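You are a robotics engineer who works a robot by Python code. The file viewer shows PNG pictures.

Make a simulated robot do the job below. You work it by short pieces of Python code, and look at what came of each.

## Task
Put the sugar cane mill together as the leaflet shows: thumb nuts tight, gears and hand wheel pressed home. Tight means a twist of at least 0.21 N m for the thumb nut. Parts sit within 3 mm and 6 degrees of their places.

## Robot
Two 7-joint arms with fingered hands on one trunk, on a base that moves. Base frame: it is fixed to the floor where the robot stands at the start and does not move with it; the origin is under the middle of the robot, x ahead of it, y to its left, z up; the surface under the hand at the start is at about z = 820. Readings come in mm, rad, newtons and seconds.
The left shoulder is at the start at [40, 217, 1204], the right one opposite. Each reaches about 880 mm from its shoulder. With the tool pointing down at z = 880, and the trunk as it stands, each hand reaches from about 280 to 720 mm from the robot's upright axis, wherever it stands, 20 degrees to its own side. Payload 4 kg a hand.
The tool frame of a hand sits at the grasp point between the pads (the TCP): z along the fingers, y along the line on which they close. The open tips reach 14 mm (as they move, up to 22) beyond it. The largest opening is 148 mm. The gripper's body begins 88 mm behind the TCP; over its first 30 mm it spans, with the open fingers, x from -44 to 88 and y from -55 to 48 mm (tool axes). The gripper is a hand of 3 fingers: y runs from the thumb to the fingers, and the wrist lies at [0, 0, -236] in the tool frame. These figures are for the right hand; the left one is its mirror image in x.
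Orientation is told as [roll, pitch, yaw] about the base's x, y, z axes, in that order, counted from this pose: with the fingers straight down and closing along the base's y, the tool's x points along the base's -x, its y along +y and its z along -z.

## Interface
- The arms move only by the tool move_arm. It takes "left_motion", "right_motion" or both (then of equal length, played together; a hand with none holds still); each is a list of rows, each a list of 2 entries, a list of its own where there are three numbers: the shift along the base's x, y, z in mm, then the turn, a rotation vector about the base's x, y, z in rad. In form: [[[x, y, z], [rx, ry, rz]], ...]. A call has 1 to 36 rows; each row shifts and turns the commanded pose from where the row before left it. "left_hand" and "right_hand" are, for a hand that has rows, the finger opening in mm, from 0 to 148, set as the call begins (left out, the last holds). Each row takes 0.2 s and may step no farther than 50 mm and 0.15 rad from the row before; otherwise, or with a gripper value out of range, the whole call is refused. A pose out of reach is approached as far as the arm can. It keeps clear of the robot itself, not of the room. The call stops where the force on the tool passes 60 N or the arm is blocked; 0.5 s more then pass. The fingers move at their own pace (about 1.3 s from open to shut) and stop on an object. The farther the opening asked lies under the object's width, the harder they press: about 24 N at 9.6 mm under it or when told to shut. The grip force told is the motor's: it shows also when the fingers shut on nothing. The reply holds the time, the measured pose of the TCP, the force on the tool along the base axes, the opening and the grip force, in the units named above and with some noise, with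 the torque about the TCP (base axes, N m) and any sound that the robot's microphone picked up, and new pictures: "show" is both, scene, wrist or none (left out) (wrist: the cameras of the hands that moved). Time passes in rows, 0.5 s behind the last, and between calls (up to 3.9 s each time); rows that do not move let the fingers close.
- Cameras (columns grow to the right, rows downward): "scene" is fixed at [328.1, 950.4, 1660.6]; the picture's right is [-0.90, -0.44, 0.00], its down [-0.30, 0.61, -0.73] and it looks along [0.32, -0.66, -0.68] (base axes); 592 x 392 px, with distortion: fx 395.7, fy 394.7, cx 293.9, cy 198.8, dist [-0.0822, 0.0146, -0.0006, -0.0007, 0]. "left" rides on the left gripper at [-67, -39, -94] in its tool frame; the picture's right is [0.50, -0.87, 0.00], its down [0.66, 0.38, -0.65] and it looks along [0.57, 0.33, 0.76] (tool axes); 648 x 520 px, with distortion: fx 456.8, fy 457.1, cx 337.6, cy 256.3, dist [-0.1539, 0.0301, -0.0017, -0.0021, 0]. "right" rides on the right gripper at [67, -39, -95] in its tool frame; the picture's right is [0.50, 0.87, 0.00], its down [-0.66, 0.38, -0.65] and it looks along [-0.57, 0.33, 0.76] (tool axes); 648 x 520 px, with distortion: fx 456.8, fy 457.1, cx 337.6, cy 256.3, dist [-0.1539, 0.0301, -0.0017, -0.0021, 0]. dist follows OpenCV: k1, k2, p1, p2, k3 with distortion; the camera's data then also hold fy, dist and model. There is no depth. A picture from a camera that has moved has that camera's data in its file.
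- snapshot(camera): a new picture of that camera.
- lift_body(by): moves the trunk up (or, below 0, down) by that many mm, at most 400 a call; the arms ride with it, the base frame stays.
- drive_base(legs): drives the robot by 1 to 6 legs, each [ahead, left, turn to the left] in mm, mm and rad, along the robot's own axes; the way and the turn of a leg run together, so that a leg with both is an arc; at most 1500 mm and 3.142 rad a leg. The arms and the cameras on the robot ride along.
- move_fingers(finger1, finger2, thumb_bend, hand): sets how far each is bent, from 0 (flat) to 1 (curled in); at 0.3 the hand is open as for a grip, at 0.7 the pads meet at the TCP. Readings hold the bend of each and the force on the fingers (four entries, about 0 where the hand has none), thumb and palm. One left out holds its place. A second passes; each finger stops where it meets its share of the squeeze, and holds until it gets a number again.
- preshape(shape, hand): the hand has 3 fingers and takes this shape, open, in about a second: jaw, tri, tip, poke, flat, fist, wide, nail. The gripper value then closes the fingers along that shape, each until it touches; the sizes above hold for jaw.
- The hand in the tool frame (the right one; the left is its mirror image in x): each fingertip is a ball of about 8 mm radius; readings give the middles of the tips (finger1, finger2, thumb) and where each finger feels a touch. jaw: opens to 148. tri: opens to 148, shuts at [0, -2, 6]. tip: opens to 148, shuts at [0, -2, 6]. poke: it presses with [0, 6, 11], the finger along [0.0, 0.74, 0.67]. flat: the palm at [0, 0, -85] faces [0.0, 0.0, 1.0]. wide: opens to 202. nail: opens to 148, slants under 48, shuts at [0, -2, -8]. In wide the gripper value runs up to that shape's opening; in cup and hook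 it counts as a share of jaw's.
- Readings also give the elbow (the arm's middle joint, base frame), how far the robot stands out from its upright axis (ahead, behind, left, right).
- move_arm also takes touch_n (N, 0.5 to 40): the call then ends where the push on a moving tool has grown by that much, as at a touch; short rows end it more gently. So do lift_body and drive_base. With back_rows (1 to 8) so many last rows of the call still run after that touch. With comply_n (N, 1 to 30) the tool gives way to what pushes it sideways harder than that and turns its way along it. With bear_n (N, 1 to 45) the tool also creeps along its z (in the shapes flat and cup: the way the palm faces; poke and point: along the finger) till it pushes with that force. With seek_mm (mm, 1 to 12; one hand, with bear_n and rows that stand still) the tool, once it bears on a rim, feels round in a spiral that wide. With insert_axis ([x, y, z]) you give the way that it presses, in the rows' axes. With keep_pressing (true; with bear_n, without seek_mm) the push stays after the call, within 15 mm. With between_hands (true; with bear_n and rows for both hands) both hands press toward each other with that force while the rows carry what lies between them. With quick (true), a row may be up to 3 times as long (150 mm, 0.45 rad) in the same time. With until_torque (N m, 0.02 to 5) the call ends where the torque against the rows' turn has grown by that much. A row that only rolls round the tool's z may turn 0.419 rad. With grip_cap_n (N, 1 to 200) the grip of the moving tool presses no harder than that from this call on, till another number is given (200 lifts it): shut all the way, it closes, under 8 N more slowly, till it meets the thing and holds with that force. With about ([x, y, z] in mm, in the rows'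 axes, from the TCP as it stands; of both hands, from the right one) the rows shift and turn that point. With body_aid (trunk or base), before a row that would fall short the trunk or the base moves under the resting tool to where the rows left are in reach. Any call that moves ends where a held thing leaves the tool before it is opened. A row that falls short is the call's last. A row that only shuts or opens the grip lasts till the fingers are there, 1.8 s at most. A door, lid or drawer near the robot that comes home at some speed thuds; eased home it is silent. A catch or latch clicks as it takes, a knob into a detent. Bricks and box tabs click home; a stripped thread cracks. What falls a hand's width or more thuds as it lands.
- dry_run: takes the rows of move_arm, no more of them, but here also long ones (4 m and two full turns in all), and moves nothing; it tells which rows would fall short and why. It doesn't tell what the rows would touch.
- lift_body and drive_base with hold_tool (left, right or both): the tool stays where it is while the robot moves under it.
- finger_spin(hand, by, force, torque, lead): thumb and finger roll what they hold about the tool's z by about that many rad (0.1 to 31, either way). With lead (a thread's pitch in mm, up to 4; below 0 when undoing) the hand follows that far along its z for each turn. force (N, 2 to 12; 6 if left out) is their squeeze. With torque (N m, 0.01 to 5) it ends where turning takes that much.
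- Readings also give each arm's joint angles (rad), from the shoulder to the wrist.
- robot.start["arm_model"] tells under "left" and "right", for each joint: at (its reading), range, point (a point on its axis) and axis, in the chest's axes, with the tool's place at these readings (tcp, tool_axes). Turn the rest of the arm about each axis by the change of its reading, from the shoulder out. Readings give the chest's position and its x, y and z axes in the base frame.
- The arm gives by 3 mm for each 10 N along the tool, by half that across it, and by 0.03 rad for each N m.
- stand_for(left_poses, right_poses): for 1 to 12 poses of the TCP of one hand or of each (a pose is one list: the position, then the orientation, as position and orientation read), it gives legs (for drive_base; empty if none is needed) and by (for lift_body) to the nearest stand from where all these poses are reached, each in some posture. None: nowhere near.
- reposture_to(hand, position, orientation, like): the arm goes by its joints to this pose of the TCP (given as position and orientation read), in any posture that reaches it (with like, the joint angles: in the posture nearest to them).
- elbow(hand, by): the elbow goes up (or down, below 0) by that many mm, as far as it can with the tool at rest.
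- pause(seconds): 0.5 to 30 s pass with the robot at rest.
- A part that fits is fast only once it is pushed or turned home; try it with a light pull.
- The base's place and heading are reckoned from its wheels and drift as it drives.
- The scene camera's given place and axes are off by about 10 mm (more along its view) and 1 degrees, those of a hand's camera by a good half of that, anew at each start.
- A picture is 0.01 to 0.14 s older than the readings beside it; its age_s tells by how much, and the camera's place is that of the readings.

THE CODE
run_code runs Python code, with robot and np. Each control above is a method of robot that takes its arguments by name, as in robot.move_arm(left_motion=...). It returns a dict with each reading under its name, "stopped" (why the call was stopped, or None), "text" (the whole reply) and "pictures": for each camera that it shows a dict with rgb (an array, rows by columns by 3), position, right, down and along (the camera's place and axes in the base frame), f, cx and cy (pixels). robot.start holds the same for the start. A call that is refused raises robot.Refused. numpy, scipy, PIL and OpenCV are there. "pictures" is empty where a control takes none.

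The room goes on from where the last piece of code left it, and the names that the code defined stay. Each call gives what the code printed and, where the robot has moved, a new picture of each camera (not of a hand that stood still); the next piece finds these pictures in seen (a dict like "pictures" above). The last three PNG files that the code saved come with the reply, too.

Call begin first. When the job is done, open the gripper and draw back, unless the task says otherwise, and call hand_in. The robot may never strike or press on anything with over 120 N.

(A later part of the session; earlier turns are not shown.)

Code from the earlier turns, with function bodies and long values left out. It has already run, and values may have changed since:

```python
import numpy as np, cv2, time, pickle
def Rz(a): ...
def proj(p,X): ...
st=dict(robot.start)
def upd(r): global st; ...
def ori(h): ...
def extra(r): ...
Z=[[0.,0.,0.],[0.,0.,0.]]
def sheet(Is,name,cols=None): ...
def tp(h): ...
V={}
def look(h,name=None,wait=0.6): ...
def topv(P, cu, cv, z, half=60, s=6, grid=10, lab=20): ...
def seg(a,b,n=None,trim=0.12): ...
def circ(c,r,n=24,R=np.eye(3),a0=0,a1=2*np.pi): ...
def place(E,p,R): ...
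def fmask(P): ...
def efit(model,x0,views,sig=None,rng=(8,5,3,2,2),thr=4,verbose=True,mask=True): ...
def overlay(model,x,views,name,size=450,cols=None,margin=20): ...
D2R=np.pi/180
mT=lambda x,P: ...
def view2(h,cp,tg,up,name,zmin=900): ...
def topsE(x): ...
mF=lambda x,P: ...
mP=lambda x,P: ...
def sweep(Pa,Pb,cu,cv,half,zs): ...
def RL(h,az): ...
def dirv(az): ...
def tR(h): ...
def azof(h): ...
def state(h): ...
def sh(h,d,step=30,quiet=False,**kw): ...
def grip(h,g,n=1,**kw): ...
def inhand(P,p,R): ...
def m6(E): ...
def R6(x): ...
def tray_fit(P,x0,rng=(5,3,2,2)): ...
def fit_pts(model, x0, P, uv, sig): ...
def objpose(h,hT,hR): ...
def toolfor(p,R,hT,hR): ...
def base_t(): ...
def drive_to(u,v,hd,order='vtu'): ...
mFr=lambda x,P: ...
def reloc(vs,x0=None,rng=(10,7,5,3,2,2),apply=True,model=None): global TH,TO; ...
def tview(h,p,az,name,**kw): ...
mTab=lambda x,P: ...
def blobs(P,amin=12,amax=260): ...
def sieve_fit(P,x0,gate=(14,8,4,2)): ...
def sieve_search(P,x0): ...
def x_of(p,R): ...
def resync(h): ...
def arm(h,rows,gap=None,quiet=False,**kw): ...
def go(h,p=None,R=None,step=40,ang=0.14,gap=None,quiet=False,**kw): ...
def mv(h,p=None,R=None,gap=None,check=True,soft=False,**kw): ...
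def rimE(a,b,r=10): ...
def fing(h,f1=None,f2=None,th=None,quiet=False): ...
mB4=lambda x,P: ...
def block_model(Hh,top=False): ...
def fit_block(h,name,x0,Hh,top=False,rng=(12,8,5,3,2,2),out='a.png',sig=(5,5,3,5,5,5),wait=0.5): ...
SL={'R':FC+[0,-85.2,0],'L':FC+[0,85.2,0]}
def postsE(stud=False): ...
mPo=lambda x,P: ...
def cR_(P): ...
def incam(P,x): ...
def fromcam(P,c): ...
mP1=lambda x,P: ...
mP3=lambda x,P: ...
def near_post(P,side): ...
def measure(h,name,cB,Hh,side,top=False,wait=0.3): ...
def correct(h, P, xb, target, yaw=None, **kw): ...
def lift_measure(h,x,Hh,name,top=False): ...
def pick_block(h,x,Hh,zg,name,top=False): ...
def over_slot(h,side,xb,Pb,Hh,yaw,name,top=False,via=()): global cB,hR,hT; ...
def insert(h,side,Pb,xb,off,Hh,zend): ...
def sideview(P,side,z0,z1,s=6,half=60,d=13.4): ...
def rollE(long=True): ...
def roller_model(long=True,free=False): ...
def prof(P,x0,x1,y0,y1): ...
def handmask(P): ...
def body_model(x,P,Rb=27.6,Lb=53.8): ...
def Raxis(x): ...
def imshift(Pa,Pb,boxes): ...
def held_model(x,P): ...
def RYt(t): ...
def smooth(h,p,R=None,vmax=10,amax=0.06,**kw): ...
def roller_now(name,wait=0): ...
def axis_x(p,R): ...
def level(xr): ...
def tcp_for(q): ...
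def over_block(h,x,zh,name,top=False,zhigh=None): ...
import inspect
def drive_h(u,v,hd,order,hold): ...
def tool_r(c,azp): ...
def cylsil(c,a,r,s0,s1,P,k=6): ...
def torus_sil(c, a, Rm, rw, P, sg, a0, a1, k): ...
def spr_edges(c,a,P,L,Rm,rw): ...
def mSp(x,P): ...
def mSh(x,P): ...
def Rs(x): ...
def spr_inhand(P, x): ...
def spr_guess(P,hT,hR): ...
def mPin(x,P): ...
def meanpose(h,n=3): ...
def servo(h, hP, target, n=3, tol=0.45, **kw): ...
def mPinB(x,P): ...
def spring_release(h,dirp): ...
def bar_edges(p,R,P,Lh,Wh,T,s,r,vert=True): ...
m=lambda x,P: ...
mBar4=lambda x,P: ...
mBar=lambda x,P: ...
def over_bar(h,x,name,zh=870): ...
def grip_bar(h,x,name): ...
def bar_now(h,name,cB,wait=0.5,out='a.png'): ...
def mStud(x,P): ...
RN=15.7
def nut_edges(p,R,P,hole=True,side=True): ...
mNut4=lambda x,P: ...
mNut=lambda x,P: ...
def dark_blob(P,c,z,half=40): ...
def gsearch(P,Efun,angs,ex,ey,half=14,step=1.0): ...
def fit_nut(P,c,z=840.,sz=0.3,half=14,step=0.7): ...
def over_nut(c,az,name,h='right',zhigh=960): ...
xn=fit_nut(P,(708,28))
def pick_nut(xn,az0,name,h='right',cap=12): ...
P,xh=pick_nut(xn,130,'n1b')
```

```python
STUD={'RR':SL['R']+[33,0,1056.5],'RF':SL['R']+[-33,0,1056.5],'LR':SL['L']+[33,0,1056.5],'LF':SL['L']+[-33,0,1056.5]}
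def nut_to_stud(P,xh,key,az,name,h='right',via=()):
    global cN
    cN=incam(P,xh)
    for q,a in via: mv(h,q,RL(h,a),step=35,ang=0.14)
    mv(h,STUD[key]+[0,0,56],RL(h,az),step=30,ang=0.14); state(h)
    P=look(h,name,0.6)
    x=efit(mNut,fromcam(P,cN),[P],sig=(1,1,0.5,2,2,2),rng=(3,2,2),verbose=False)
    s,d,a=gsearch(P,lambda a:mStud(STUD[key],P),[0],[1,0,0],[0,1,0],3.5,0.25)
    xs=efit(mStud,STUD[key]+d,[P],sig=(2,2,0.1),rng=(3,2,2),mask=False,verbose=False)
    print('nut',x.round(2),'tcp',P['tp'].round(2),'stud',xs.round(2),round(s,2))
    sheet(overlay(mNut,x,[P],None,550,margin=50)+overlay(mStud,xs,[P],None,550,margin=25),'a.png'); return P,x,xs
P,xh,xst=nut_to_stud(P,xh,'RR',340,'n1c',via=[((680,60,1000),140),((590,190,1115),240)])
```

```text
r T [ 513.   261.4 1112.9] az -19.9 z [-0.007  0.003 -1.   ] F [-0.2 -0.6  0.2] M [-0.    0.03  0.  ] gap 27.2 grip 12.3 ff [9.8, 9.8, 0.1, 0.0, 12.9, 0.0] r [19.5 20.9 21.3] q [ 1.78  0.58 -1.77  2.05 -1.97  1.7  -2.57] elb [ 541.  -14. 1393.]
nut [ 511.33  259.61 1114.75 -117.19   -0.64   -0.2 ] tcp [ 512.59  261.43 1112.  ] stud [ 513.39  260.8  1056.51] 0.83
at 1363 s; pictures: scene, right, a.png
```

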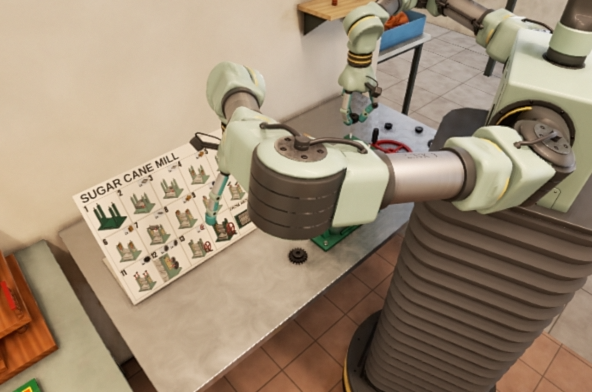

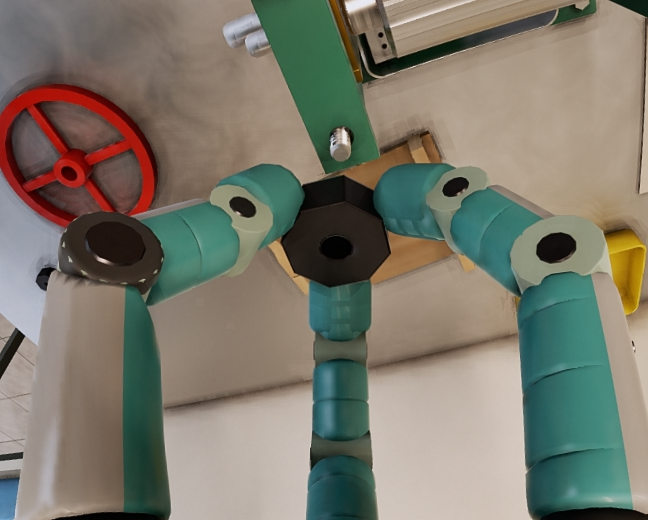

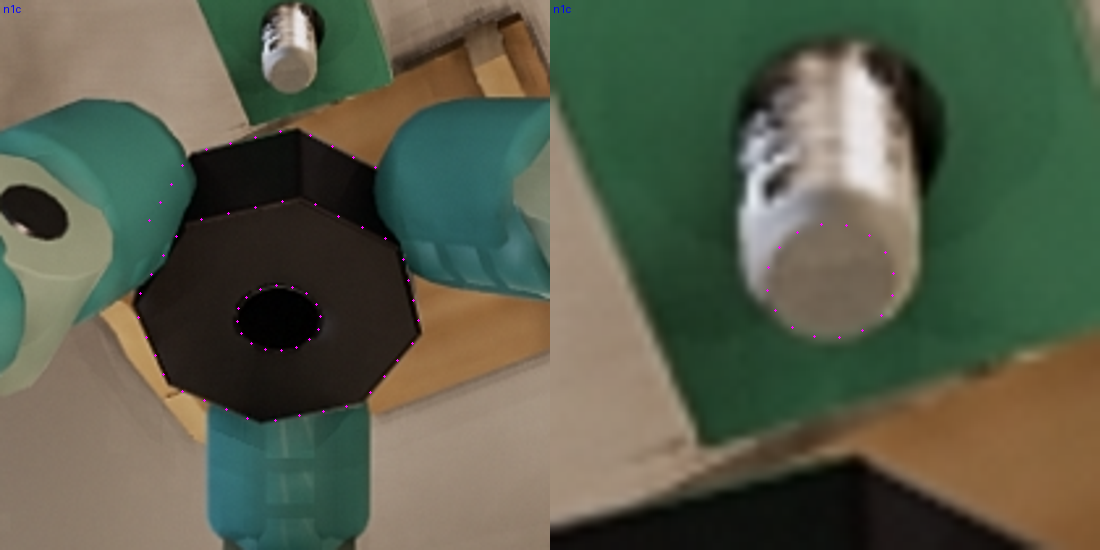

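```python
def nut_offset(P,x,ztop=-1.3):
    # nut axis in the tool frame, depth along the camera ray fixed by the known grip height
    c=(P['position']-P['tp'])@P['tR']; n=(x[:3]-P['tp'])@P['tR']; k=(ztop-c[2])/(n[2]-c[2]); return c+k*(n-c)
hN=nut_offset(P,xh); print(hN)
def nut_down(h,P,hN,xst):
    b=P['tp']+P['tR']@(hN+[0,0,20])
    r=sh(h,np.r_[xst[:2],1061]-b,step=5,touch_n=4,quiet=True)
    p,R=meanpose(h,2); e=xst-(p+R@(hN+[0,0,20])); print('err',e.round(2))
    sh(h,[0.7*e[0],0.7*e[1],-1],step=1,quiet=True)
    r=sh(h,[0,0,-14],step=0.7,touch_n=3); 
    p,R=meanpose(h,2); print('nut bottom',(p+R@(hN+[0,0,20])).round(2)); state(h); return r
r=nut_down('right',P,hN,xst)
```

```text
[-1.598 -1.53  -1.3  ]
err [-0.84 -0.07 -6.04]
r T [ 513.3  262.7 1070.7] az -19.9 z [-0.008  0.002 -1.   ] F [-1.1  1.9 -1.2] M [-0.01 -0.03  0.  ] gap 26.9 grip 12.1 ff [10.0, 9.1, 0.0, 0.0, 13.7, 0.0] r [19.5 20.9 21.3] q [ 1.7   0.58 -1.81  2.05 -2.04  1.64 -2.53] elb [ 546.  -11. 1363.]
    {'right_touch': [[12.8, 5.2, 5.9], [-14.2, 6.1, 5.0], [-0.7, -16.3, 5.6]], 'stops so far': 1, 'stopped in row 15 (right hand)': "the force on the tool changed by as much as was asked; the commanded pose now lies on the row's line, as far along as the tool got"}
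nut bottom [ 513.    260.54 1051.99]
r T [ 513.3  262.7 1070.7] az -19.9 z [-0.007  0.003 -1.   ] F [-2.   2.7 -2.2] M [ 0.04 -0.03 -0.01] gap 26.9 grip 12.1 ff [9.8, 9.1, 0.0, 0.0, 13.4, 0.0] r [19.5 20.9 21.3] q [ 1.7   0.58 -1.81  2.05 -2.04  1.63 -2.53] elb [ 543.  -14. 1366.]
at 1372 s; pictures: scene, right
```

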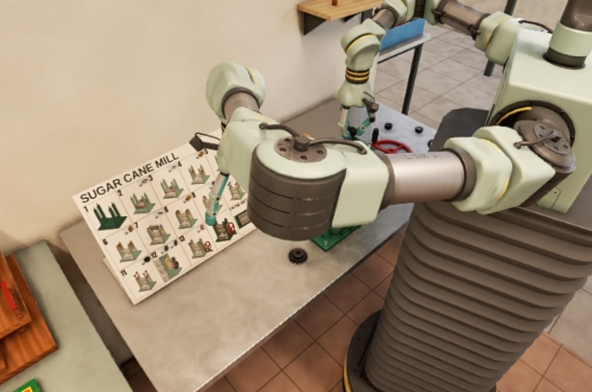

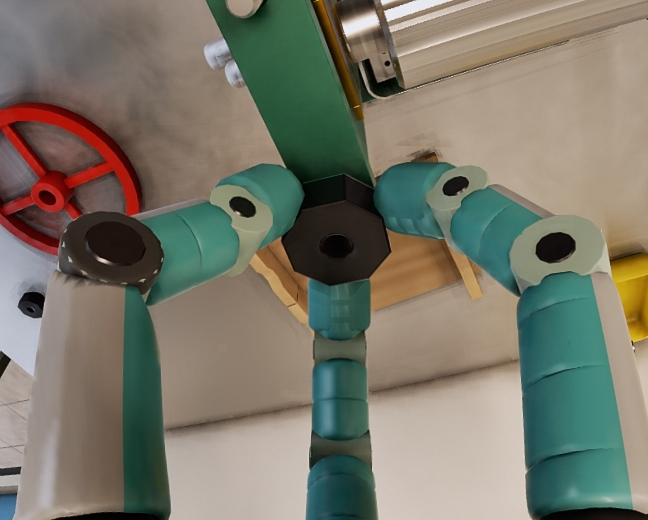

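```python
def turn(h,ang,hN,step=0.15,dz=0.,tail=0,**kw):
    n=int(np.ceil(abs(ang)/step-1e-9)); rows=[[[0.,0.,float(dz/n)],[0.,0.,float(-ang/n)]]]*n+[Z]*tail
    ab=ori(h)@np.array([hN[0],hN[1],0.])
    r=upd(robot.move_arm(**{h+'_motion':rows},about=[float(a) for a in ab],**kw)); resync(h); state(h)
    e={k:v for k,v in extra(r).items() if 'joints allow' not in k and 'touch' not in k and 'stops so' not in k}
    if e: print('   ',e)
    return r
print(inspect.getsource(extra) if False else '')
r=turn('right',2.7,hN,bear_n=3,until_torque=0.15); print(r['text'][:1500])
p,R=meanpose('right',2); print('nut bottom',(p+R@(hN+[0,0,20])).round(2)); state('right')
```

```text
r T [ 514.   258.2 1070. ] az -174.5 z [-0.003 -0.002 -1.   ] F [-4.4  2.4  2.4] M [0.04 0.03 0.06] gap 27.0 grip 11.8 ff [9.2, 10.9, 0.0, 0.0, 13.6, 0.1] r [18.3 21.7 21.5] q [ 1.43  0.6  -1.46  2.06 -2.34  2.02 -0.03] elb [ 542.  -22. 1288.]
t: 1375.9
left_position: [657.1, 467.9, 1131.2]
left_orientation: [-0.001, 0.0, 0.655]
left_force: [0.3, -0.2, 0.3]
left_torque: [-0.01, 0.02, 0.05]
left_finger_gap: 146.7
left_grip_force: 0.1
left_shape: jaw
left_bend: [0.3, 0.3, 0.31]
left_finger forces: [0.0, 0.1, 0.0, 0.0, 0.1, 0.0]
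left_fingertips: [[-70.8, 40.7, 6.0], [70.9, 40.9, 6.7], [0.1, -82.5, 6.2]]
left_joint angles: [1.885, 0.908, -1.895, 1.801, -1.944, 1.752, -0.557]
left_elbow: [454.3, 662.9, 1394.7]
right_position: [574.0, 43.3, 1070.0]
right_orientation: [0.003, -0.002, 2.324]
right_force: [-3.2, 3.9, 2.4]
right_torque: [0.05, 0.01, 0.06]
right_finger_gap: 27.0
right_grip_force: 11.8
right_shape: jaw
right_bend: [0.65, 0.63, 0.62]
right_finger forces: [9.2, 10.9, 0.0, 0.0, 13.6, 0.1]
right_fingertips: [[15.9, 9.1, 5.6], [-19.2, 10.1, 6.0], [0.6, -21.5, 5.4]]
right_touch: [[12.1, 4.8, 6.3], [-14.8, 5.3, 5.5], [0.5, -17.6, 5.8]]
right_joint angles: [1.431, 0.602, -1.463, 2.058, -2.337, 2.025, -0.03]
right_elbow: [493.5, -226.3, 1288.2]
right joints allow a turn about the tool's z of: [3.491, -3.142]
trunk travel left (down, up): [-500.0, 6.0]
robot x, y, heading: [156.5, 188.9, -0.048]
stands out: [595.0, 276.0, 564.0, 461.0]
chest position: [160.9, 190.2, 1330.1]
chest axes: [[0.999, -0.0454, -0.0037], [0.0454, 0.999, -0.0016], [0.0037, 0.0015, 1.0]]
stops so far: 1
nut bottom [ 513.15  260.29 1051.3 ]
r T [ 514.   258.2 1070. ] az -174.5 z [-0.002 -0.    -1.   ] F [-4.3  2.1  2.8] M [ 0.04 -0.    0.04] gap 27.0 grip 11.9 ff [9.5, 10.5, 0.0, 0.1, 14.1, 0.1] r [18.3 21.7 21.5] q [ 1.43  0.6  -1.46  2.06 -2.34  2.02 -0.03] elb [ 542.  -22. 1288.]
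at 1377 s; pictures: scene, right
```

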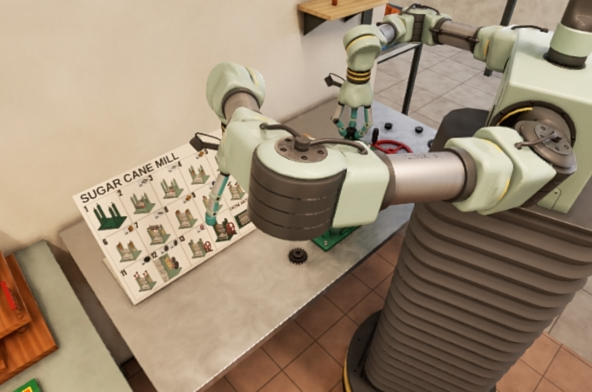

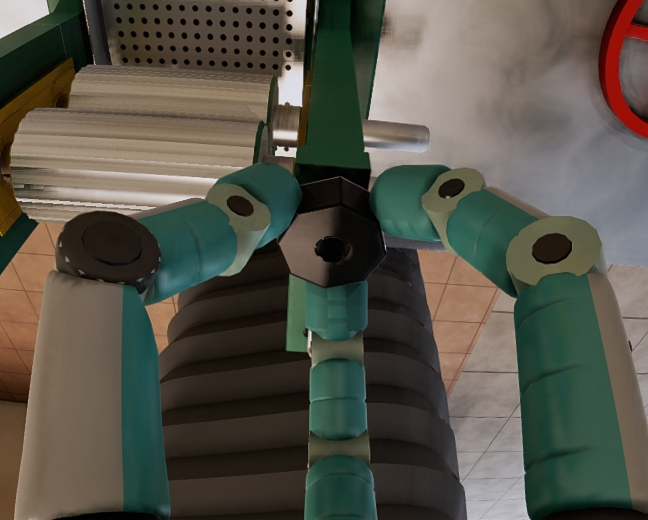

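```python
sh('right',[-0.9,0.5,0],step=1)
r=turn('right',2.75,hN,bear_n=3,until_torque=0.15)
p,R=meanpose('right',2); print('nut bottom',(p+R@(hN+[0,0,20])).round(2)); state('right')
r=sh('right',[0,0,2.5],step=0.5,touch_n=5); upd(robot.pause(seconds=0.6)); state('right')
```

```text
r T [ 513.8  258.5 1070. ] az -174.6 z [-0.002 -0.    -1.   ] F [-3.3  2.8  2.8] M [0.05 0.01 0.02] gap 26.9 grip 12.3 ff [9.7, 9.7, 0.1, 0.1, 13.1, 0.0] r [18.3 19.2 21.5] q [ 1.43  0.6  -1.46  2.06 -2.34  2.03 -0.02] elb [ 542.  -23. 1288.]
    {'right_touch': [[13.1, 5.3, 6.5], [-13.5, 6.2, 6.2], [-0.2, -16.8, 5.2]], 'stops so far': 1}
r T [ 512.3  261.6 1070.2] az 28.1 z [-0.003  0.002 -1.   ] F [-1.   2.9  3. ] M [0.01 0.04 0.05] gap 26.9 grip 11.7 ff [11.1, 10.4, 0.1, 0.1, 12.7, 0.0] r [19.3 21.9 21.4] q [ 1.13  0.51 -1.06  2.06 -2.88  2.62  2.27] elb [ 526.   -0. 1200.]
nut bottom [ 513.73  260.07 1051.44]
r T [ 512.2  261.6 1070.1] az 28.0 z [-0.003  0.002 -1.   ] F [1.2 1.7 3.5] M [ 0.01 -0.01  0.04] gap 27.6 grip 12.5 ff [10.9, 10.6, 0.0, 0.1, 12.6, 0.0] r [19.3 21.9 21.4] q [ 1.13  0.51 -1.06  2.06 -2.88  2.62  2.27] elb [ 526.   -0. 1200.]
r T [ 512.   261.5 1070.5] az 28.1 z [-0.003  0.001 -1.   ] F [-0.2  3.5 -2.5] M [0.03 0.   0.02] gap 27.5 grip 12.2 ff [9.2, 9.9, 0.1, 0.1, 12.0, 0.0] r [20.2 20.8 21.4] q [ 1.18  0.53 -1.13  2.06 -2.75  2.49  2.39] elb [ 526.   -4. 1216.]
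    {'right_touch': [[12.9, 5.9, 6.1], [-14.7, 5.4, 5.6], [0.1, -16.0, 4.8]], 'stops so far': 1}
r T [ 512.   261.6 1070.5] az 28.1 z [-0.003  0.001 -1.   ] F [-0.6  1.5 -2.1] M [ 0.05 -0.01  0.03] gap 27.7 grip 11.5 ff [9.5, 10.3, 0.0, 0.1, 12.4, 0.0] r [20.2 20.8 21.4] q [ 1.18  0.53 -1.13  2.06 -2.75  2.49  2.39] elb [ 526.   -4. 1216.]
at 1385 s; pictures: scene, right
```

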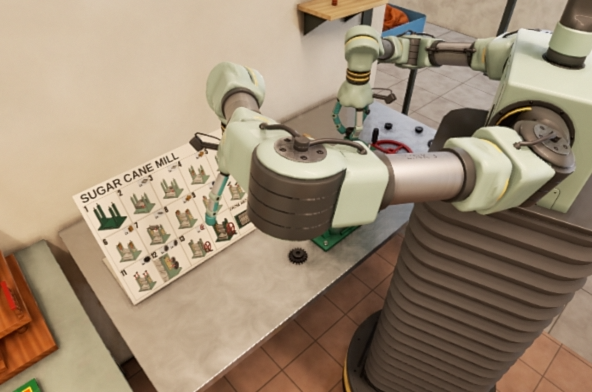

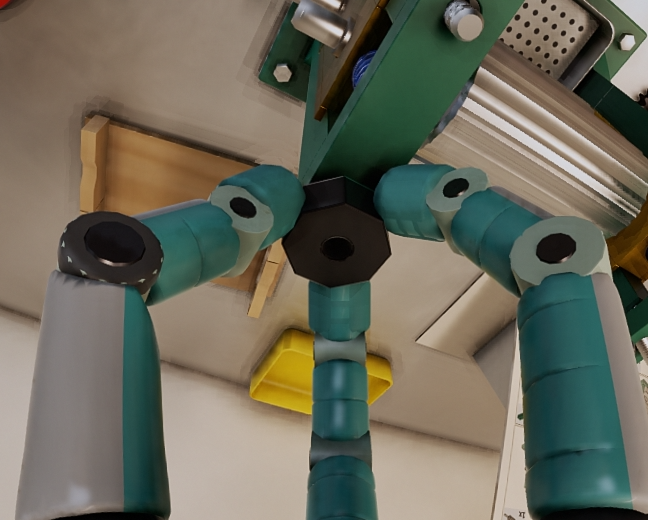

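```python
def az_now(h):
    R=tR(h); d=R@np.array([-0.866 if h=='right' else 0.866,0.5,0]); return np.degrees(np.arctan2(d[1],d[0]))
def spin_free(h,ang):
    n=int(np.ceil(abs(ang)/0.3)); zt=ori(h)[:,2]
    r=upd(robot.move_arm(**{h+'_motion':[[[0.,0.,0.],[float(a) for a in zt*ang/n]]]*n})); resync(h); return r
def nut_height(h,ax,z0,name,out=None):
    P=look(h,name,0.5); w=dirv(az_now(h)); n=dirv(az_now(h)+90)
    s,d,a=gsearch(P,lambda a:mNut4([ax[0],ax[1],z0,a],P),np.arange(0,45,3),[0,0,1],n,4,0.4)
    x=efit(mNut4,[ax[0]+d[0],ax[1]+d[1],z0+d[2],a],[P],sig=(.5,.5,2,4),rng=(3,2,2),verbose=False,mask=True)
    z=x[2]+((x[:2]-ax[:2])@w[:2])*(P['position'][2]-x[2])/78
    if out: overlay(mNut4,x,[P],out,600,margin=60)
    print('  nut',x.round(2),'top z on axis',round(z,2)); return P,x,z
def rewind(h,ax,ztop,az_to,name,back=None,out=None):
    grip(h,44,1,quiet=True) if 'quiet' in inspect.signature(grip).parameters else arm(h,[Z,Z],gap=44,quiet=True)
    resync(h); a0=az_now(h); back=(az_to-a0)%360
    spin_free(h,-back*D2R)
    mv(h,(ax[0],ax[1],ztop-1),RL(h,az_to),step=3,check=False)
    return nut_height(h,ax,ztop,name,out)
print(az_now('right'))
AX=np.array([512.6,261.2,0])
P,x,z=rewind('right',AX,1071.3,330,'n1d',out='a.png'); state('right')
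```

```text
28.134506606971964
  nut [ 511.71  260.49 1071.62   21.17] top z on axis 1071.07
r T [ 511.5  259.8 1069.4] az -29.7 z [ 0.     0.001 -1.   ] F [ 0.6  0.3 -0.2] M [ 0.   -0.01 -0.02] gap 44.7 grip 0.1 ff [0.0, 0.0, 0.1, 0.0, 0.1, 0.0] r [30.5 29.5 29.8] q [ 1.83  0.55 -1.97  2.06 -1.92  1.47 -2.29] elb [ 539.   -9. 1397.]
at 1392 s; pictures: scene, right, a.png
```

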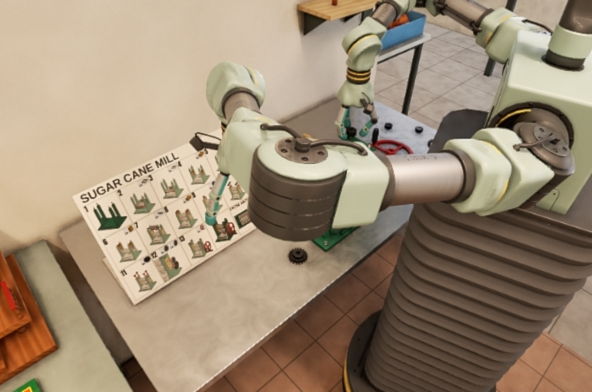

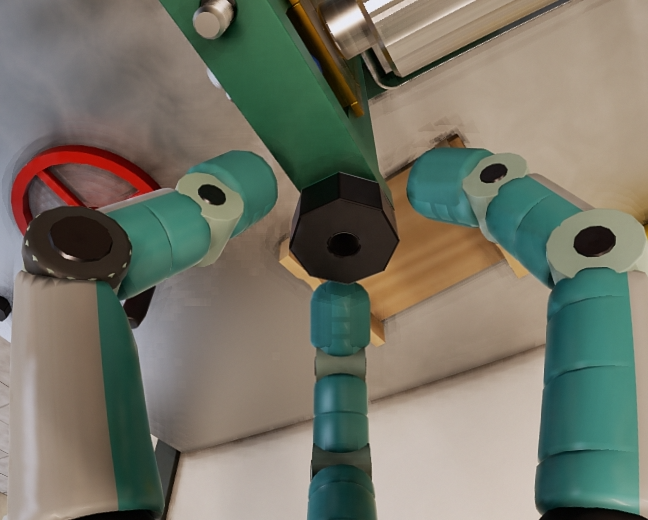

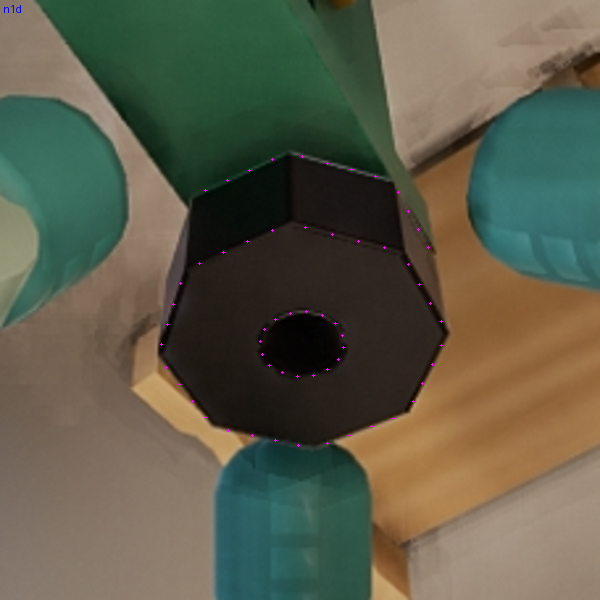

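```python
def stroke(h,ax,x,ztop,ang=270*D2R,cap=8,lim=0.08,pitch=1.25,step=0.135,az0=335):
    fl=x[3]+22.5+120; az=fl+45*np.round((az0-fl)/45)
    mv(h,(ax[0],ax[1],ztop-1),RL(h,az),step=3,ang=0.12,check=False)
    arm(h,[Z,Z],gap=0,grip_cap_n=cap,quiet=True); upd(robot.pause(seconds=0.5)); state(h); a0=az_now(h)
    hN=(np.array([ax[0],ax[1],tp(h)[2]])-tp(h))@tR(h)
    r=turn(h,ang,hN,step=step,dz=-pitch*ang/2/np.pi,until_torque=lim)
    done=(a0-az_now(h))%360; print('  turned',round(done),r['stopped']); return r,done
for i in range(2):
    r,d=stroke('right',AX,x,z)
    if r['stopped']: break
    P,x,z=rewind('right',AX,z-0.94,335,'n1e%d'%i,out='a.png')
```

```text
r T [ 512.8  260.4 1069.2] az -16.3 z [-0.002  0.001 -1.   ] F [ 0.4  1.7 -0.7] M [ 0.02 -0.05 -0.01] gap 26.7 grip 7.7 ff [7.2, 5.6, 0.1, 0.1, 5.7, 0.1] r [21.5 21.  20.8] q [ 1.84  0.54 -1.99  2.06 -1.91  1.44 -2.52] elb [ 536.   -1. 1399.]
r T [ 512.7  260.9 1068.9] az 74.0 z [-0.004 -0.001 -1.   ] F [-1.3  1.8 -0.2] M [-0.02  0.01  0.01] gap 26.8 grip 8.1 ff [7.1, 6.9, 0.0, 0.0, 6.2, 0.0] r [20.8 21.  21.9] q [ 1.34  0.58 -1.35  2.05 -2.45  2.17  1.83] elb [ 536.  -14. 1265.]
  turned 270 None
  nut [ 512.03  260.41 1070.9    22.8 ] top z on axis 1070.67
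r T [ 512.5  260.  1070. ] az -14.7 z [ 0.002  0.005 -1.   ] F [ 1.  -0.1  0.7] M [0.01 0.04 0.03] gap 25.7 grip 6.2 ff [4.5, 5.8, 0.1, 0.0, 5.2, 0.0] r [21.8 20.8 19.9] q [ 1.83  0.54 -2.    2.06 -1.92  1.43 -2.53] elb [ 539.   -3. 1402.]
r T [ 512.5  263.  1067.5] az 75.3 z [-0.01   0.003 -1.   ] F [-2.7  0.2  0.3] M [-0.04 -0.02  0.02] gap 26.7 grip 8.4 ff [6.3, 8.0, 0.2, 0.0, 7.3, 0.1] r [21.8 20.1 21.1] q [ 1.34  0.58 -1.35  2.05 -2.44  2.15  1.81] elb [ 537.  -15. 1264.]
  turned 270 None
  nut [ 512.49  261.3  1069.67   23.36] top z on axis 1069.48
at 1426 s; pictures: scene, right, a.png
```

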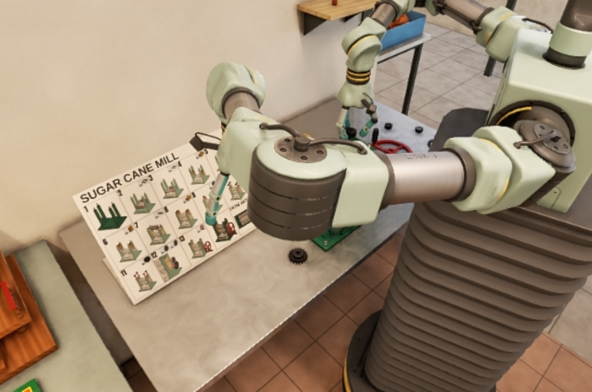

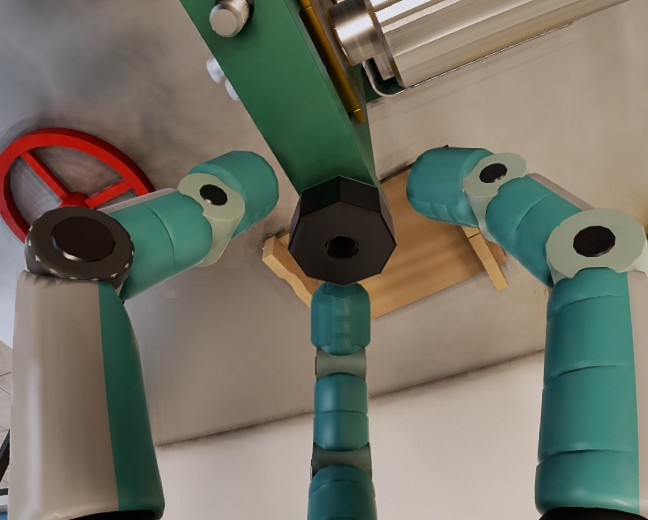

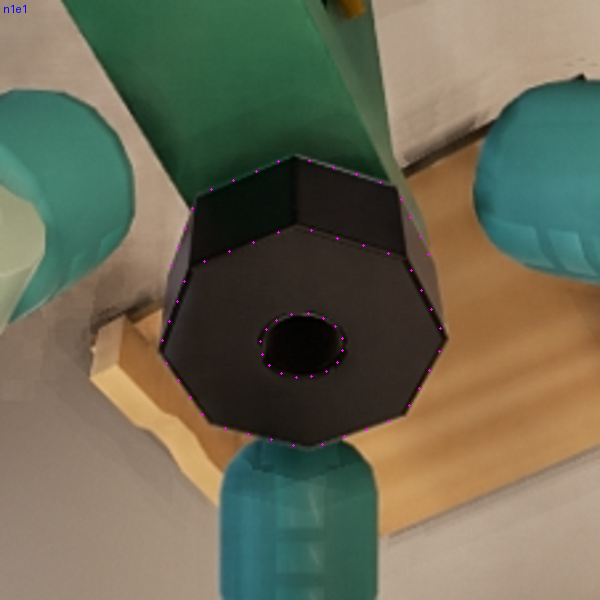

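```python
def mz(h,wait=1.0):
    r=upd(robot.pause(seconds=wait)); k=[k for k in r if k.startswith(h) and 'torque' in k]
    return r[h+'_torque'][2]
def mzm(h,n=4): return float(np.mean([mz(h,0.5) for i in range(n)]))
def stroke(h,ax,x,ztop,cap=8,lim=0.08,pitch=1.25,step=0.068,az0=335,parts=2):
    fl=x[3]+22.5+120; az=fl+45*np.round((az0-fl)/45)
    mv(h,(ax[0],ax[1],ztop-1),RL(h,az),step=3,ang=0.12,check=False)
    arm(h,[Z,Z],gap=0,grip_cap_n=cap,quiet=True); upd(robot.pause(seconds=0.5)); a0=az_now(h)
    hN=(np.array([ax[0],ax[1],tp(h)[2]])-tp(h))@tR(h); ang=270*D2R/parts
    for i in range(parts):
        r=turn(h,ang,hN,step=step,dz=-pitch*ang/2/np.pi,until_torque=lim)
        if r['stopped'] or st[h+'_torque'][2]>0.12: break
    done=(a0-az_now(h)+3)%360-3; print('  turned',round(done),r['stopped'],r.get('heard')); return r,done,hN
for i in range(6):
    r,d,hN=stroke('right',AX,x,z)
    if r['stopped'] or st['right_torque'][2]>0.12: break
    P,x,z=rewind('right',AX,z-0.94,335,'n1f%d'%i,out='a.png')
print('Mz',mzm('right'))
```

```text
r T [ 513.   260.3 1067.5] az -149.2 z [-0.003 -0.004 -1.   ] F [-1.5 -1.4  0.7] M [-0.02  0.03  0.03] gap 25.7 grip 8.2 ff [6.3, 8.5, 0.0, 0.0, 7.4, 0.2] r [21.1 21.8 20.3] q [ 1.62  0.59 -1.72  2.05 -2.12  1.74 -0.31] elb [ 544.  -17. 1341.]
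r T [ 512.4  260.5 1068.2] az 75.7 z [-0.001 -0.001 -1.   ] F [-2.   2.7  0.7] M [0.02 0.02 0.02] gap 25.7 grip 8.0 ff [5.9, 8.9, 0.1, 0.0, 7.1, 0.1] r [20.7 21.8 20.3] q [ 1.35  0.58 -1.35  2.06 -2.45  2.16  1.81] elb [ 538.  -15. 1263.]
  turned 270 None None
Traceback (most recent call last):
  File "code192", line 17, in <module>
    P,x,z=rewind('right',AX,z-0.94,335,'n1f%d'%i,out='a.png')
          ~~~~~~^^^^^^^^^^^^^^^^^^^^^^^^^^^^^^^^^^^^^^^^^^^^^
  File "code190", line 18, in rewind
    return nut_height(h,ax,ztop,name,out)
  File "code190", line 9, in nut_height
    x=efit(mNut4,[ax[0]+d[0],ax[1]+d[1],z0+d[2],a],[P],sig=(.5,.5,2,4),rng=(3,2,2),verbose=False,mask=True)
ValueError: operands could not be broadcast together with shapes (60,2) (64,2)
at 1450 s; pictures: scene, right
```

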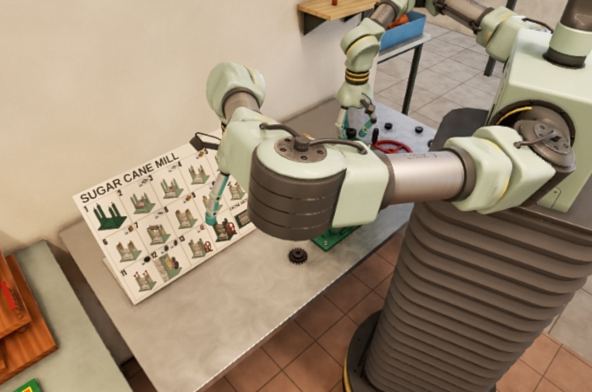

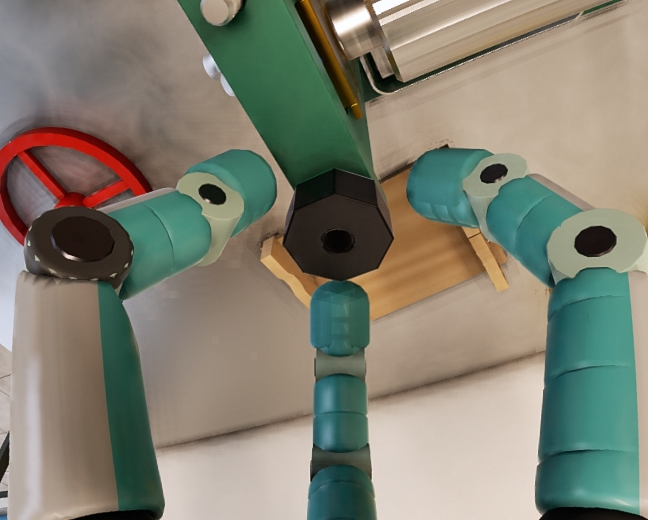

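```python
def nut_edges(p,R,P,hole=True,side=True):
    E=[]; c=(P['position']-p)@R
    for k in range(8): E.append(seg(RN*dirv(45*k),RN*dirv(45*k+45),4,0.15))
    key=P.setdefault('_nk',{}); a0=np.degrees(np.arctan2(c[1],c[0]))
    k0=int(np.floor(a0/45))
    for k in (k0-1,k0,k0+1): E.append(seg(RN*dirv(45*k)+[0,0,-13.7],RN*dirv(45*k+45)+[0,0,-13.7],4,0.15))
    if hole: E.append(circ([0,0,0],4.5,16))
    return place(np.vstack(E),p,R)
P,x,z=nut_height('right',AX,1068.6,'n1g','a.png')
for i in range(6):
    r,d,hN=stroke('right',AX,x,z)
    if r['stopped'] or st['right_torque'][2]>0.12: break
    P,x,z=rewind('right',AX,z-0.94,335,'n1g%d'%i,out='a.png')
print('Mz',mzm('right'))
```

```text
nut [ 512.01  261.14 1068.89   24.11] top z on axis 1068.23
r T [ 511.7  259.2 1066.1] az -148.5 z [ 0.004  0.001 -1.   ] F [-1.6 -0.1 -0.4] M [-0.    0.06  0.03] gap 25.9 grip 8.1 ff [5.5, 6.7, 0.0, 0.1, 9.0, 0.0] r [21.3 19.1 21.9] q [ 1.62  0.59 -1.73  2.07 -2.13  1.73 -0.3 ] elb [ 544.  -20. 1342.]
r T [ 511.9  262.5 1065.2] az 76.3 z [-0.008 -0.005 -1.   ] F [0.8 1.8 0.3] M [ 0.   -0.01  0.03] gap 26.2 grip 8.0 ff [5.8, 6.8, 0.1, 0.0, 9.3, 0.1] r [21.3 19.1 21.9] q [ 1.36  0.57 -1.36  2.05 -2.44  2.15  1.81] elb [ 538.  -11. 1260.]
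  turned 270 None None
  nut [ 511.77  262.03 1067.66   24.97] top z on axis 1066.25
r T [ 512.7  261.4 1063.5] az -84.9 z [-0.002  0.001 -1.   ] F [1.4 1.2 0.1] M [ 0.02 -0.02  0.1 ] gap 26.0 grip 8.3 ff [7.5, 6.8, 0.1, 0.0, 7.1, 0.1] r [20.5 23.1 19.2] q [ 1.74  0.57 -1.87  2.06 -2.01  1.57 -1.36] elb [ 542.  -13. 1370.]
    {'stopped in row 20 (right hand)': 'the torque grew by the amount asked; the commanded pose is now the measured one'}
  turned 72 stopped in row 20 (right hand): the torque grew by the amount asked; the commanded pose is now the measured one None
Mz 0.065
at 1487 s; pictures: scene, right, a.png
```

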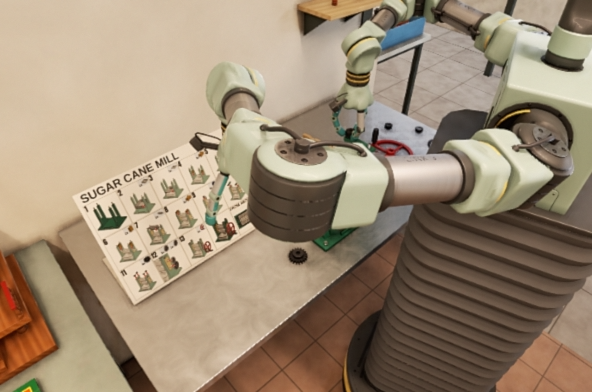

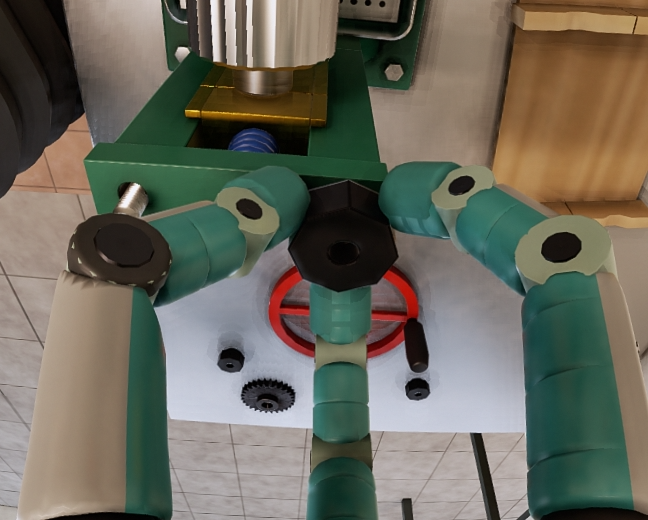

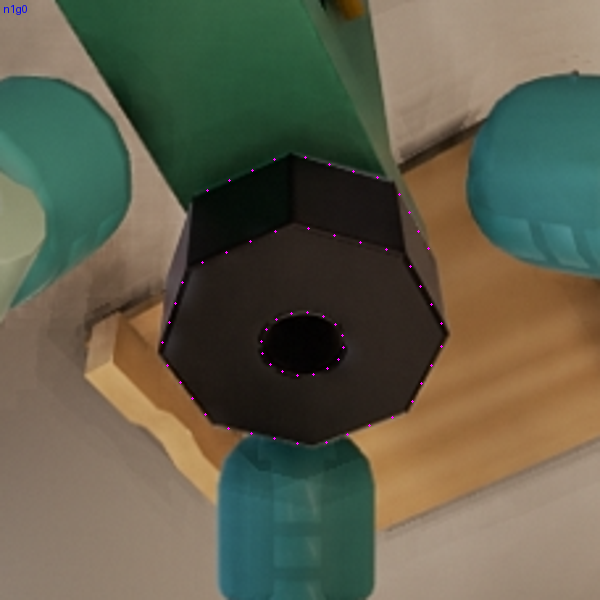

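```python
def tighten(h,ax,target=0.30,cap=20,dang=0.05,maxn=30):
    arm(h,[Z,Z],gap=0,grip_cap_n=cap,quiet=True); upd(robot.pause(seconds=0.5)); state(h)
    hN=(np.array([ax[0],ax[1],tp(h)[2]])-tp(h))@tR(h); a0=az_now(h); log=[]
    for i in range(maxn):
        ab=ori(h)@np.array([hN[0],hN[1],0.])
        r=upd(robot.move_arm(**{h+'_motion':[[[0.,0.,0.],[0.,0.,-dang/2]]]*2},about=[float(a) for a in ab]))
        ms=[r[h+'_torque'][2]]+[mz(h,0.5) for k in range(2)]; m=float(np.mean(ms))
        log.append((round((a0-az_now(h)+20)%360-20,1),round(m,3))); print(log[-1],np.round(ms,2),np.round(st[h+'_force'],1),st[h+'_finger forces'][:2],st[h+'_finger forces'][4],r.get('heard') or '',r['stopped'] or '')
        if m>=target or r.get('heard') or r['stopped']: break
    resync(h); return log
log=tighten('right',AX,0.30,maxn=14)
```

```text
r T [ 512.9  261.3 1063.1] az -84.9 z [-0.002  0.001 -1.   ] F [ 1.7  1.1 -0.9] M [ 0.02 -0.04  0.08] gap 26.0 grip 19.6 ff [17.0, 17.5, 0.1, 0.0, 18.1, 0.0] r [20.4 20.3 19.3] q [ 1.74  0.57 -1.87  2.06 -2.01  1.57 -1.36] elb [ 542.  -13. 1370.]
(np.float64(2.5), 0.083) [0.06 0.09 0.1 ] [ 2.3  0.5 -0.1] [16.7, 17.3] 18.5  
(np.float64(5.6), 0.097) [0.11 0.09 0.09] [ 2.   0.1 -1.1] [16.9, 17.2] 19.3  
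(np.float64(8.4), 0.11) [0.13 0.11 0.09] [ 1.3 -0.9 -0.7] [17.0, 17.1] 19.5  
(np.float64(11.3), 0.12) [0.1  0.14 0.12] [2.3 0.3 0.3] [16.8, 17.3] 20.3  
(np.float64(14.1), 0.127) [0.14 0.11 0.13] [ 1.9 -0.2 -0.2] [16.9, 17.7] 19.7  
(np.float64(17.0), 0.13) [0.13 0.13 0.13] [1.8 0.8 1.1] [16.9, 17.7] 20.3  
(np.float64(19.7), 0.14) [0.14 0.14 0.14] [ 2.7 -0.8  0.6] [18.2, 18.0] 19.8  
(np.float64(22.6), 0.163) [0.16 0.15 0.18] [2.6 1.  0. ] [17.3, 17.3] 20.2  
(np.float64(25.7), 0.18) [0.18 0.19 0.17] [ 2.   1.1 -0.1] [17.3, 17.2] 20.2  
(np.float64(28.6), 0.187) [0.2  0.19 0.17] [ 2.3 -1.3  0.3] [18.2, 17.4] 19.3  
(np.float64(31.2), 0.19) [0.2  0.19 0.18] [ 2.8 -0.8  0. ] [18.5, 16.5] 19.2  
(np.float64(34.0), 0.21) [0.2  0.19 0.24] [1.9 0.6 1.1] [18.0, 16.6] 19.9  
(np.float64(36.7), 0.213) [0.21 0.22 0.21] [2.4 0.5 0.8] [17.8, 17.0] 20.0  
(np.float64(39.9), 0.213) [0.23 0.21 0.2 ] [0.9 0.8 0.5] [18.1, 16.7] 19.7
at 1517 s; pictures: scene, right
```

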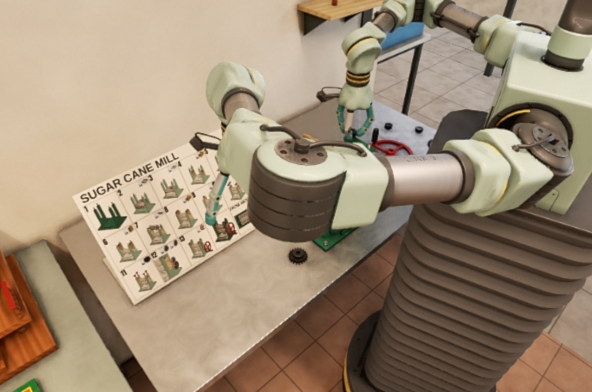

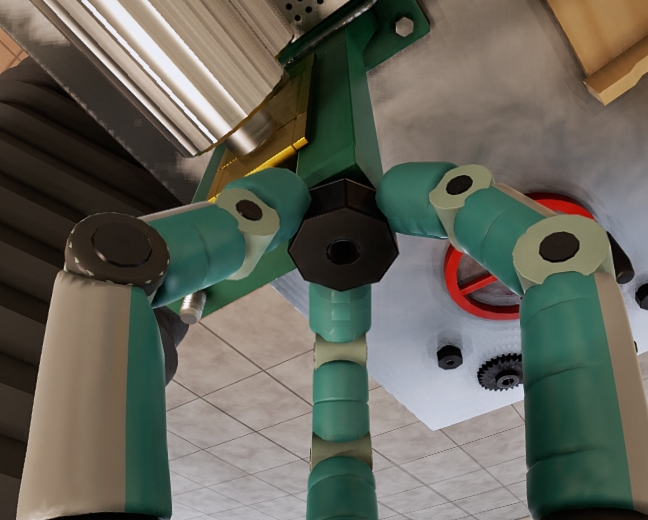

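```python
log=tighten('right',AX,0.305,dang=0.07,maxn=10)
print('mean',mzm('right',6))
arm('right',[Z,Z],gap=48,quiet=True); resync('right'); print('zero',mzm('right',6))
P,x,z=nut_height('right',AX,1066,'n1h','a.png')
sh('right',[0,0,45],step=10)
```

```text
r T [ 513.3  261.1 1063.2] az -124.7 z [ 0.001 -0.    -1.   ] F [2.3 1.4 0.3] M [0.01 0.01 0.27] gap 26.4 grip 19.6 ff [18.5, 16.8, 0.1, 0.0, 20.1, 0.0] r [20.4 20.8 19.3] q [ 1.68  0.58 -1.79  2.06 -2.07  1.66 -0.7 ] elb [ 541.  -15. 1351.]
(np.float64(3.6), 0.227) [0.21 0.23 0.24] [ 1.7 -0.1  0.4] [18.4, 16.6] 19.5  
(np.float64(7.7), 0.243) [0.26 0.25 0.22] [1.8 1.1 0. ] [18.4, 16.4] 19.4  
(np.float64(11.9), 0.27) [0.28 0.29 0.24] [ 2.8 -1.6  0.4] [19.7, 15.0] 18.8  
(np.float64(15.8), 0.23) [0.24 0.24 0.21] [ 1.   2.2 -0.1] [20.5, 14.3] 17.6  
(np.float64(19.7), 0.253) [0.27 0.22 0.27] [ 0.5  3.4 -0.2] [21.3, 13.6] 18.5  
(np.float64(23.5), 0.277) [0.24 0.31 0.28] [0.5 2.7 0.8] [21.7, 14.0] 17.2  
(np.float64(27.8), 0.307) [0.28 0.33 0.31] [ 1.7  3.5 -0.9] [22.1, 14.2] 17.2  
mean 0.31
zero -0.018333333333333333
  nut [ 513.27  261.02 1066.57   34.26] top z on axis 1065.92
r T [ 511.6  261.4 1109. ] az -153.2 z [ 0.003 -0.003 -1.   ] F [-0.6  0.7 -0.2] M [ 0.01  0.04 -0.02] gap 46.9 grip 0.1 ff [0.1, 0.0, 0.0, 0.0, 0.0, 0.0] r [32.3 31.6 32.5] q [ 1.72  0.59 -1.68  2.06 -2.04  1.8  -0.27] elb [ 539.  -16. 1370.]
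    {'stops so far': 1}
at 1543 s; pictures: scene, right, a.png
```

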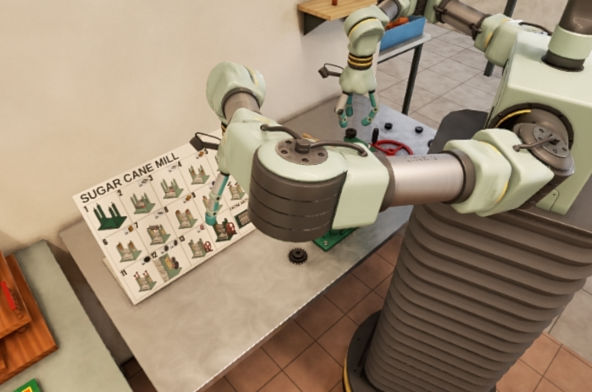

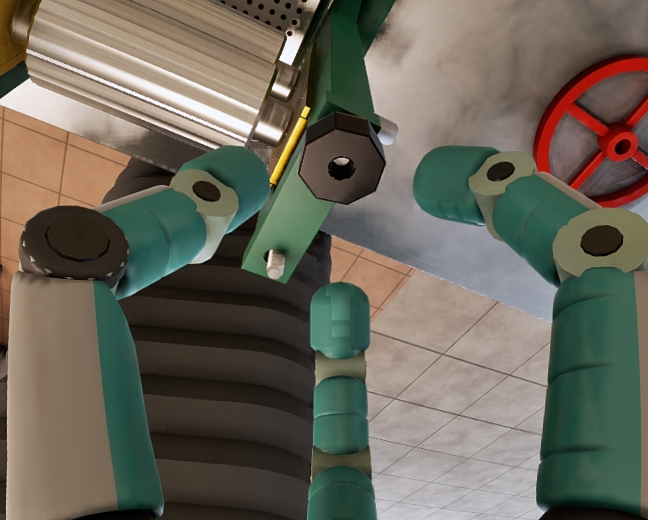

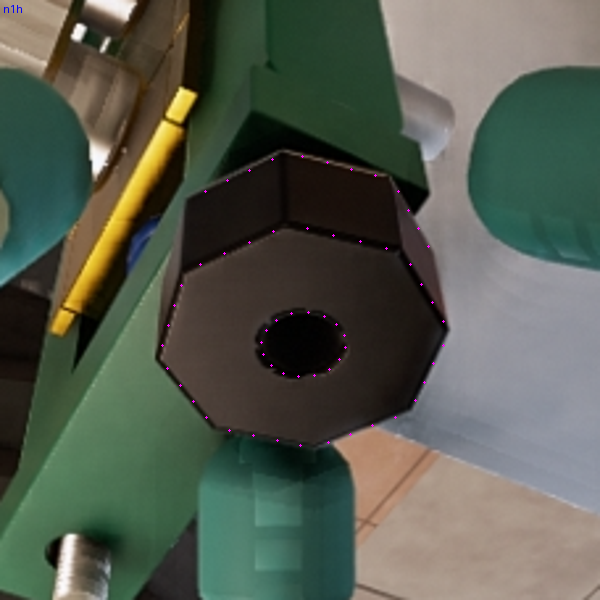

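```python
mv('right',(560,120,1110),RL('right',160),step=35,ang=0.14)
xn=over_nut((661,-160),110,'n2a',zhigh=1000)
P,xh=pick_nut(xn,110,'n2b')
P,xh,xst=nut_to_stud(P,xh,'RF',340,'n2c',via=[((640,-120,1000),130),((520,130,1120),230)])
hN=nut_offset(P,xh); print(hN)
```

```text
r T [ 660.8 -160.3  883.9] az 109.3 z [ 0.003 -0.004 -1.   ] F [-0.7 -0.1  0. ] M [0.03 0.   0.01] gap 55.1 grip 0.0 ff [0.0, 0.0, 0.0, 0.1, 0.0, 0.0] r [35.4 36.3 36.4] q [ 1.17  1.23 -1.73  1.28 -1.88  1.19  0.26] elb [ 425. -224. 1262.]
nut [ 659.84 -163.44  840.28   12.44] 1.13
r T [ 659.8 -163.7  838. ] az 109.8 z [ 0.003 -0.002 -1.   ] F [-0.5  0.2  0. ] M [ 0.03 -0.02  0.01] gap 26.7 grip 12.3 ff [10.1, 10.0, 0.0, 0.0, 11.2, 0.0] r [19.5 19.7 21.7] q [ 1.06  1.16 -1.71  1.15 -1.81  1.08  0.22] elb [ 433. -209. 1239.]
    {'left_mean force': [-0.07, -0.09, -0.13], 'right_mean force': [0.03, 0.2, 0.07], 'right_touch': [[13.7, 6.8, 5.6], [-13.7, 6.5, 6.7], [0.2, -16.6, 3.4]], 'stops so far': 1}
r T [ 660.6 -163.2  859.5] az 109.8 z [-0.004  0.003 -1.   ] F [-0.6 -0.5 -0.1] M [0.01 0.   0.01] gap 26.7 grip 12.6 ff [10.1, 9.8, 0.0, 0.0, 11.5, 0.0] r [19.5 19.7 21.7] q [ 1.1   1.19 -1.71  1.2  -1.82  1.14  0.22] elb [ 427. -214. 1253.]
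fit [ 661.83 -165.28  862.3    12.43   -1.09    0.08] n [44] med 0.26 sd [0.08 0.15 0.22 0.6  0.32 0.45]
  in tool [ 1.85 -1.54 -2.81] [[16.7, 10.0, 4.8], [-17.3, 9.4, 6.0], [-0.1, -21.7, 5.9]] [10.1, 9.8, 0.0, 0.0, 11.5, 0.0]
r T [ 447.   260.4 1113. ] az -20.2 z [ 0.001 -0.002 -1.   ] F [ 0.6 -0.3 -0.1] M [0.   0.02 0.03] gap 27.9 grip 12.0 ff [9.5, 9.9, 0.1, 0.0, 13.0, 0.0] r [19.5 19.4 21.8] q [ 1.83  0.53 -1.81  2.26 -1.95  1.61 -2.28] elb [ 538.    3. 1408.]
nut [ 445.3   259.17 1115.95 -119.14   -1.47    0.1 ] tcp [ 446.83  259.89 1112.9 ] stud [ 447.89  260.21 1056.51] 0.86
[-0.829 -0.897 -1.3  ]
at 1568 s; pictures: scene, right, a.png
```

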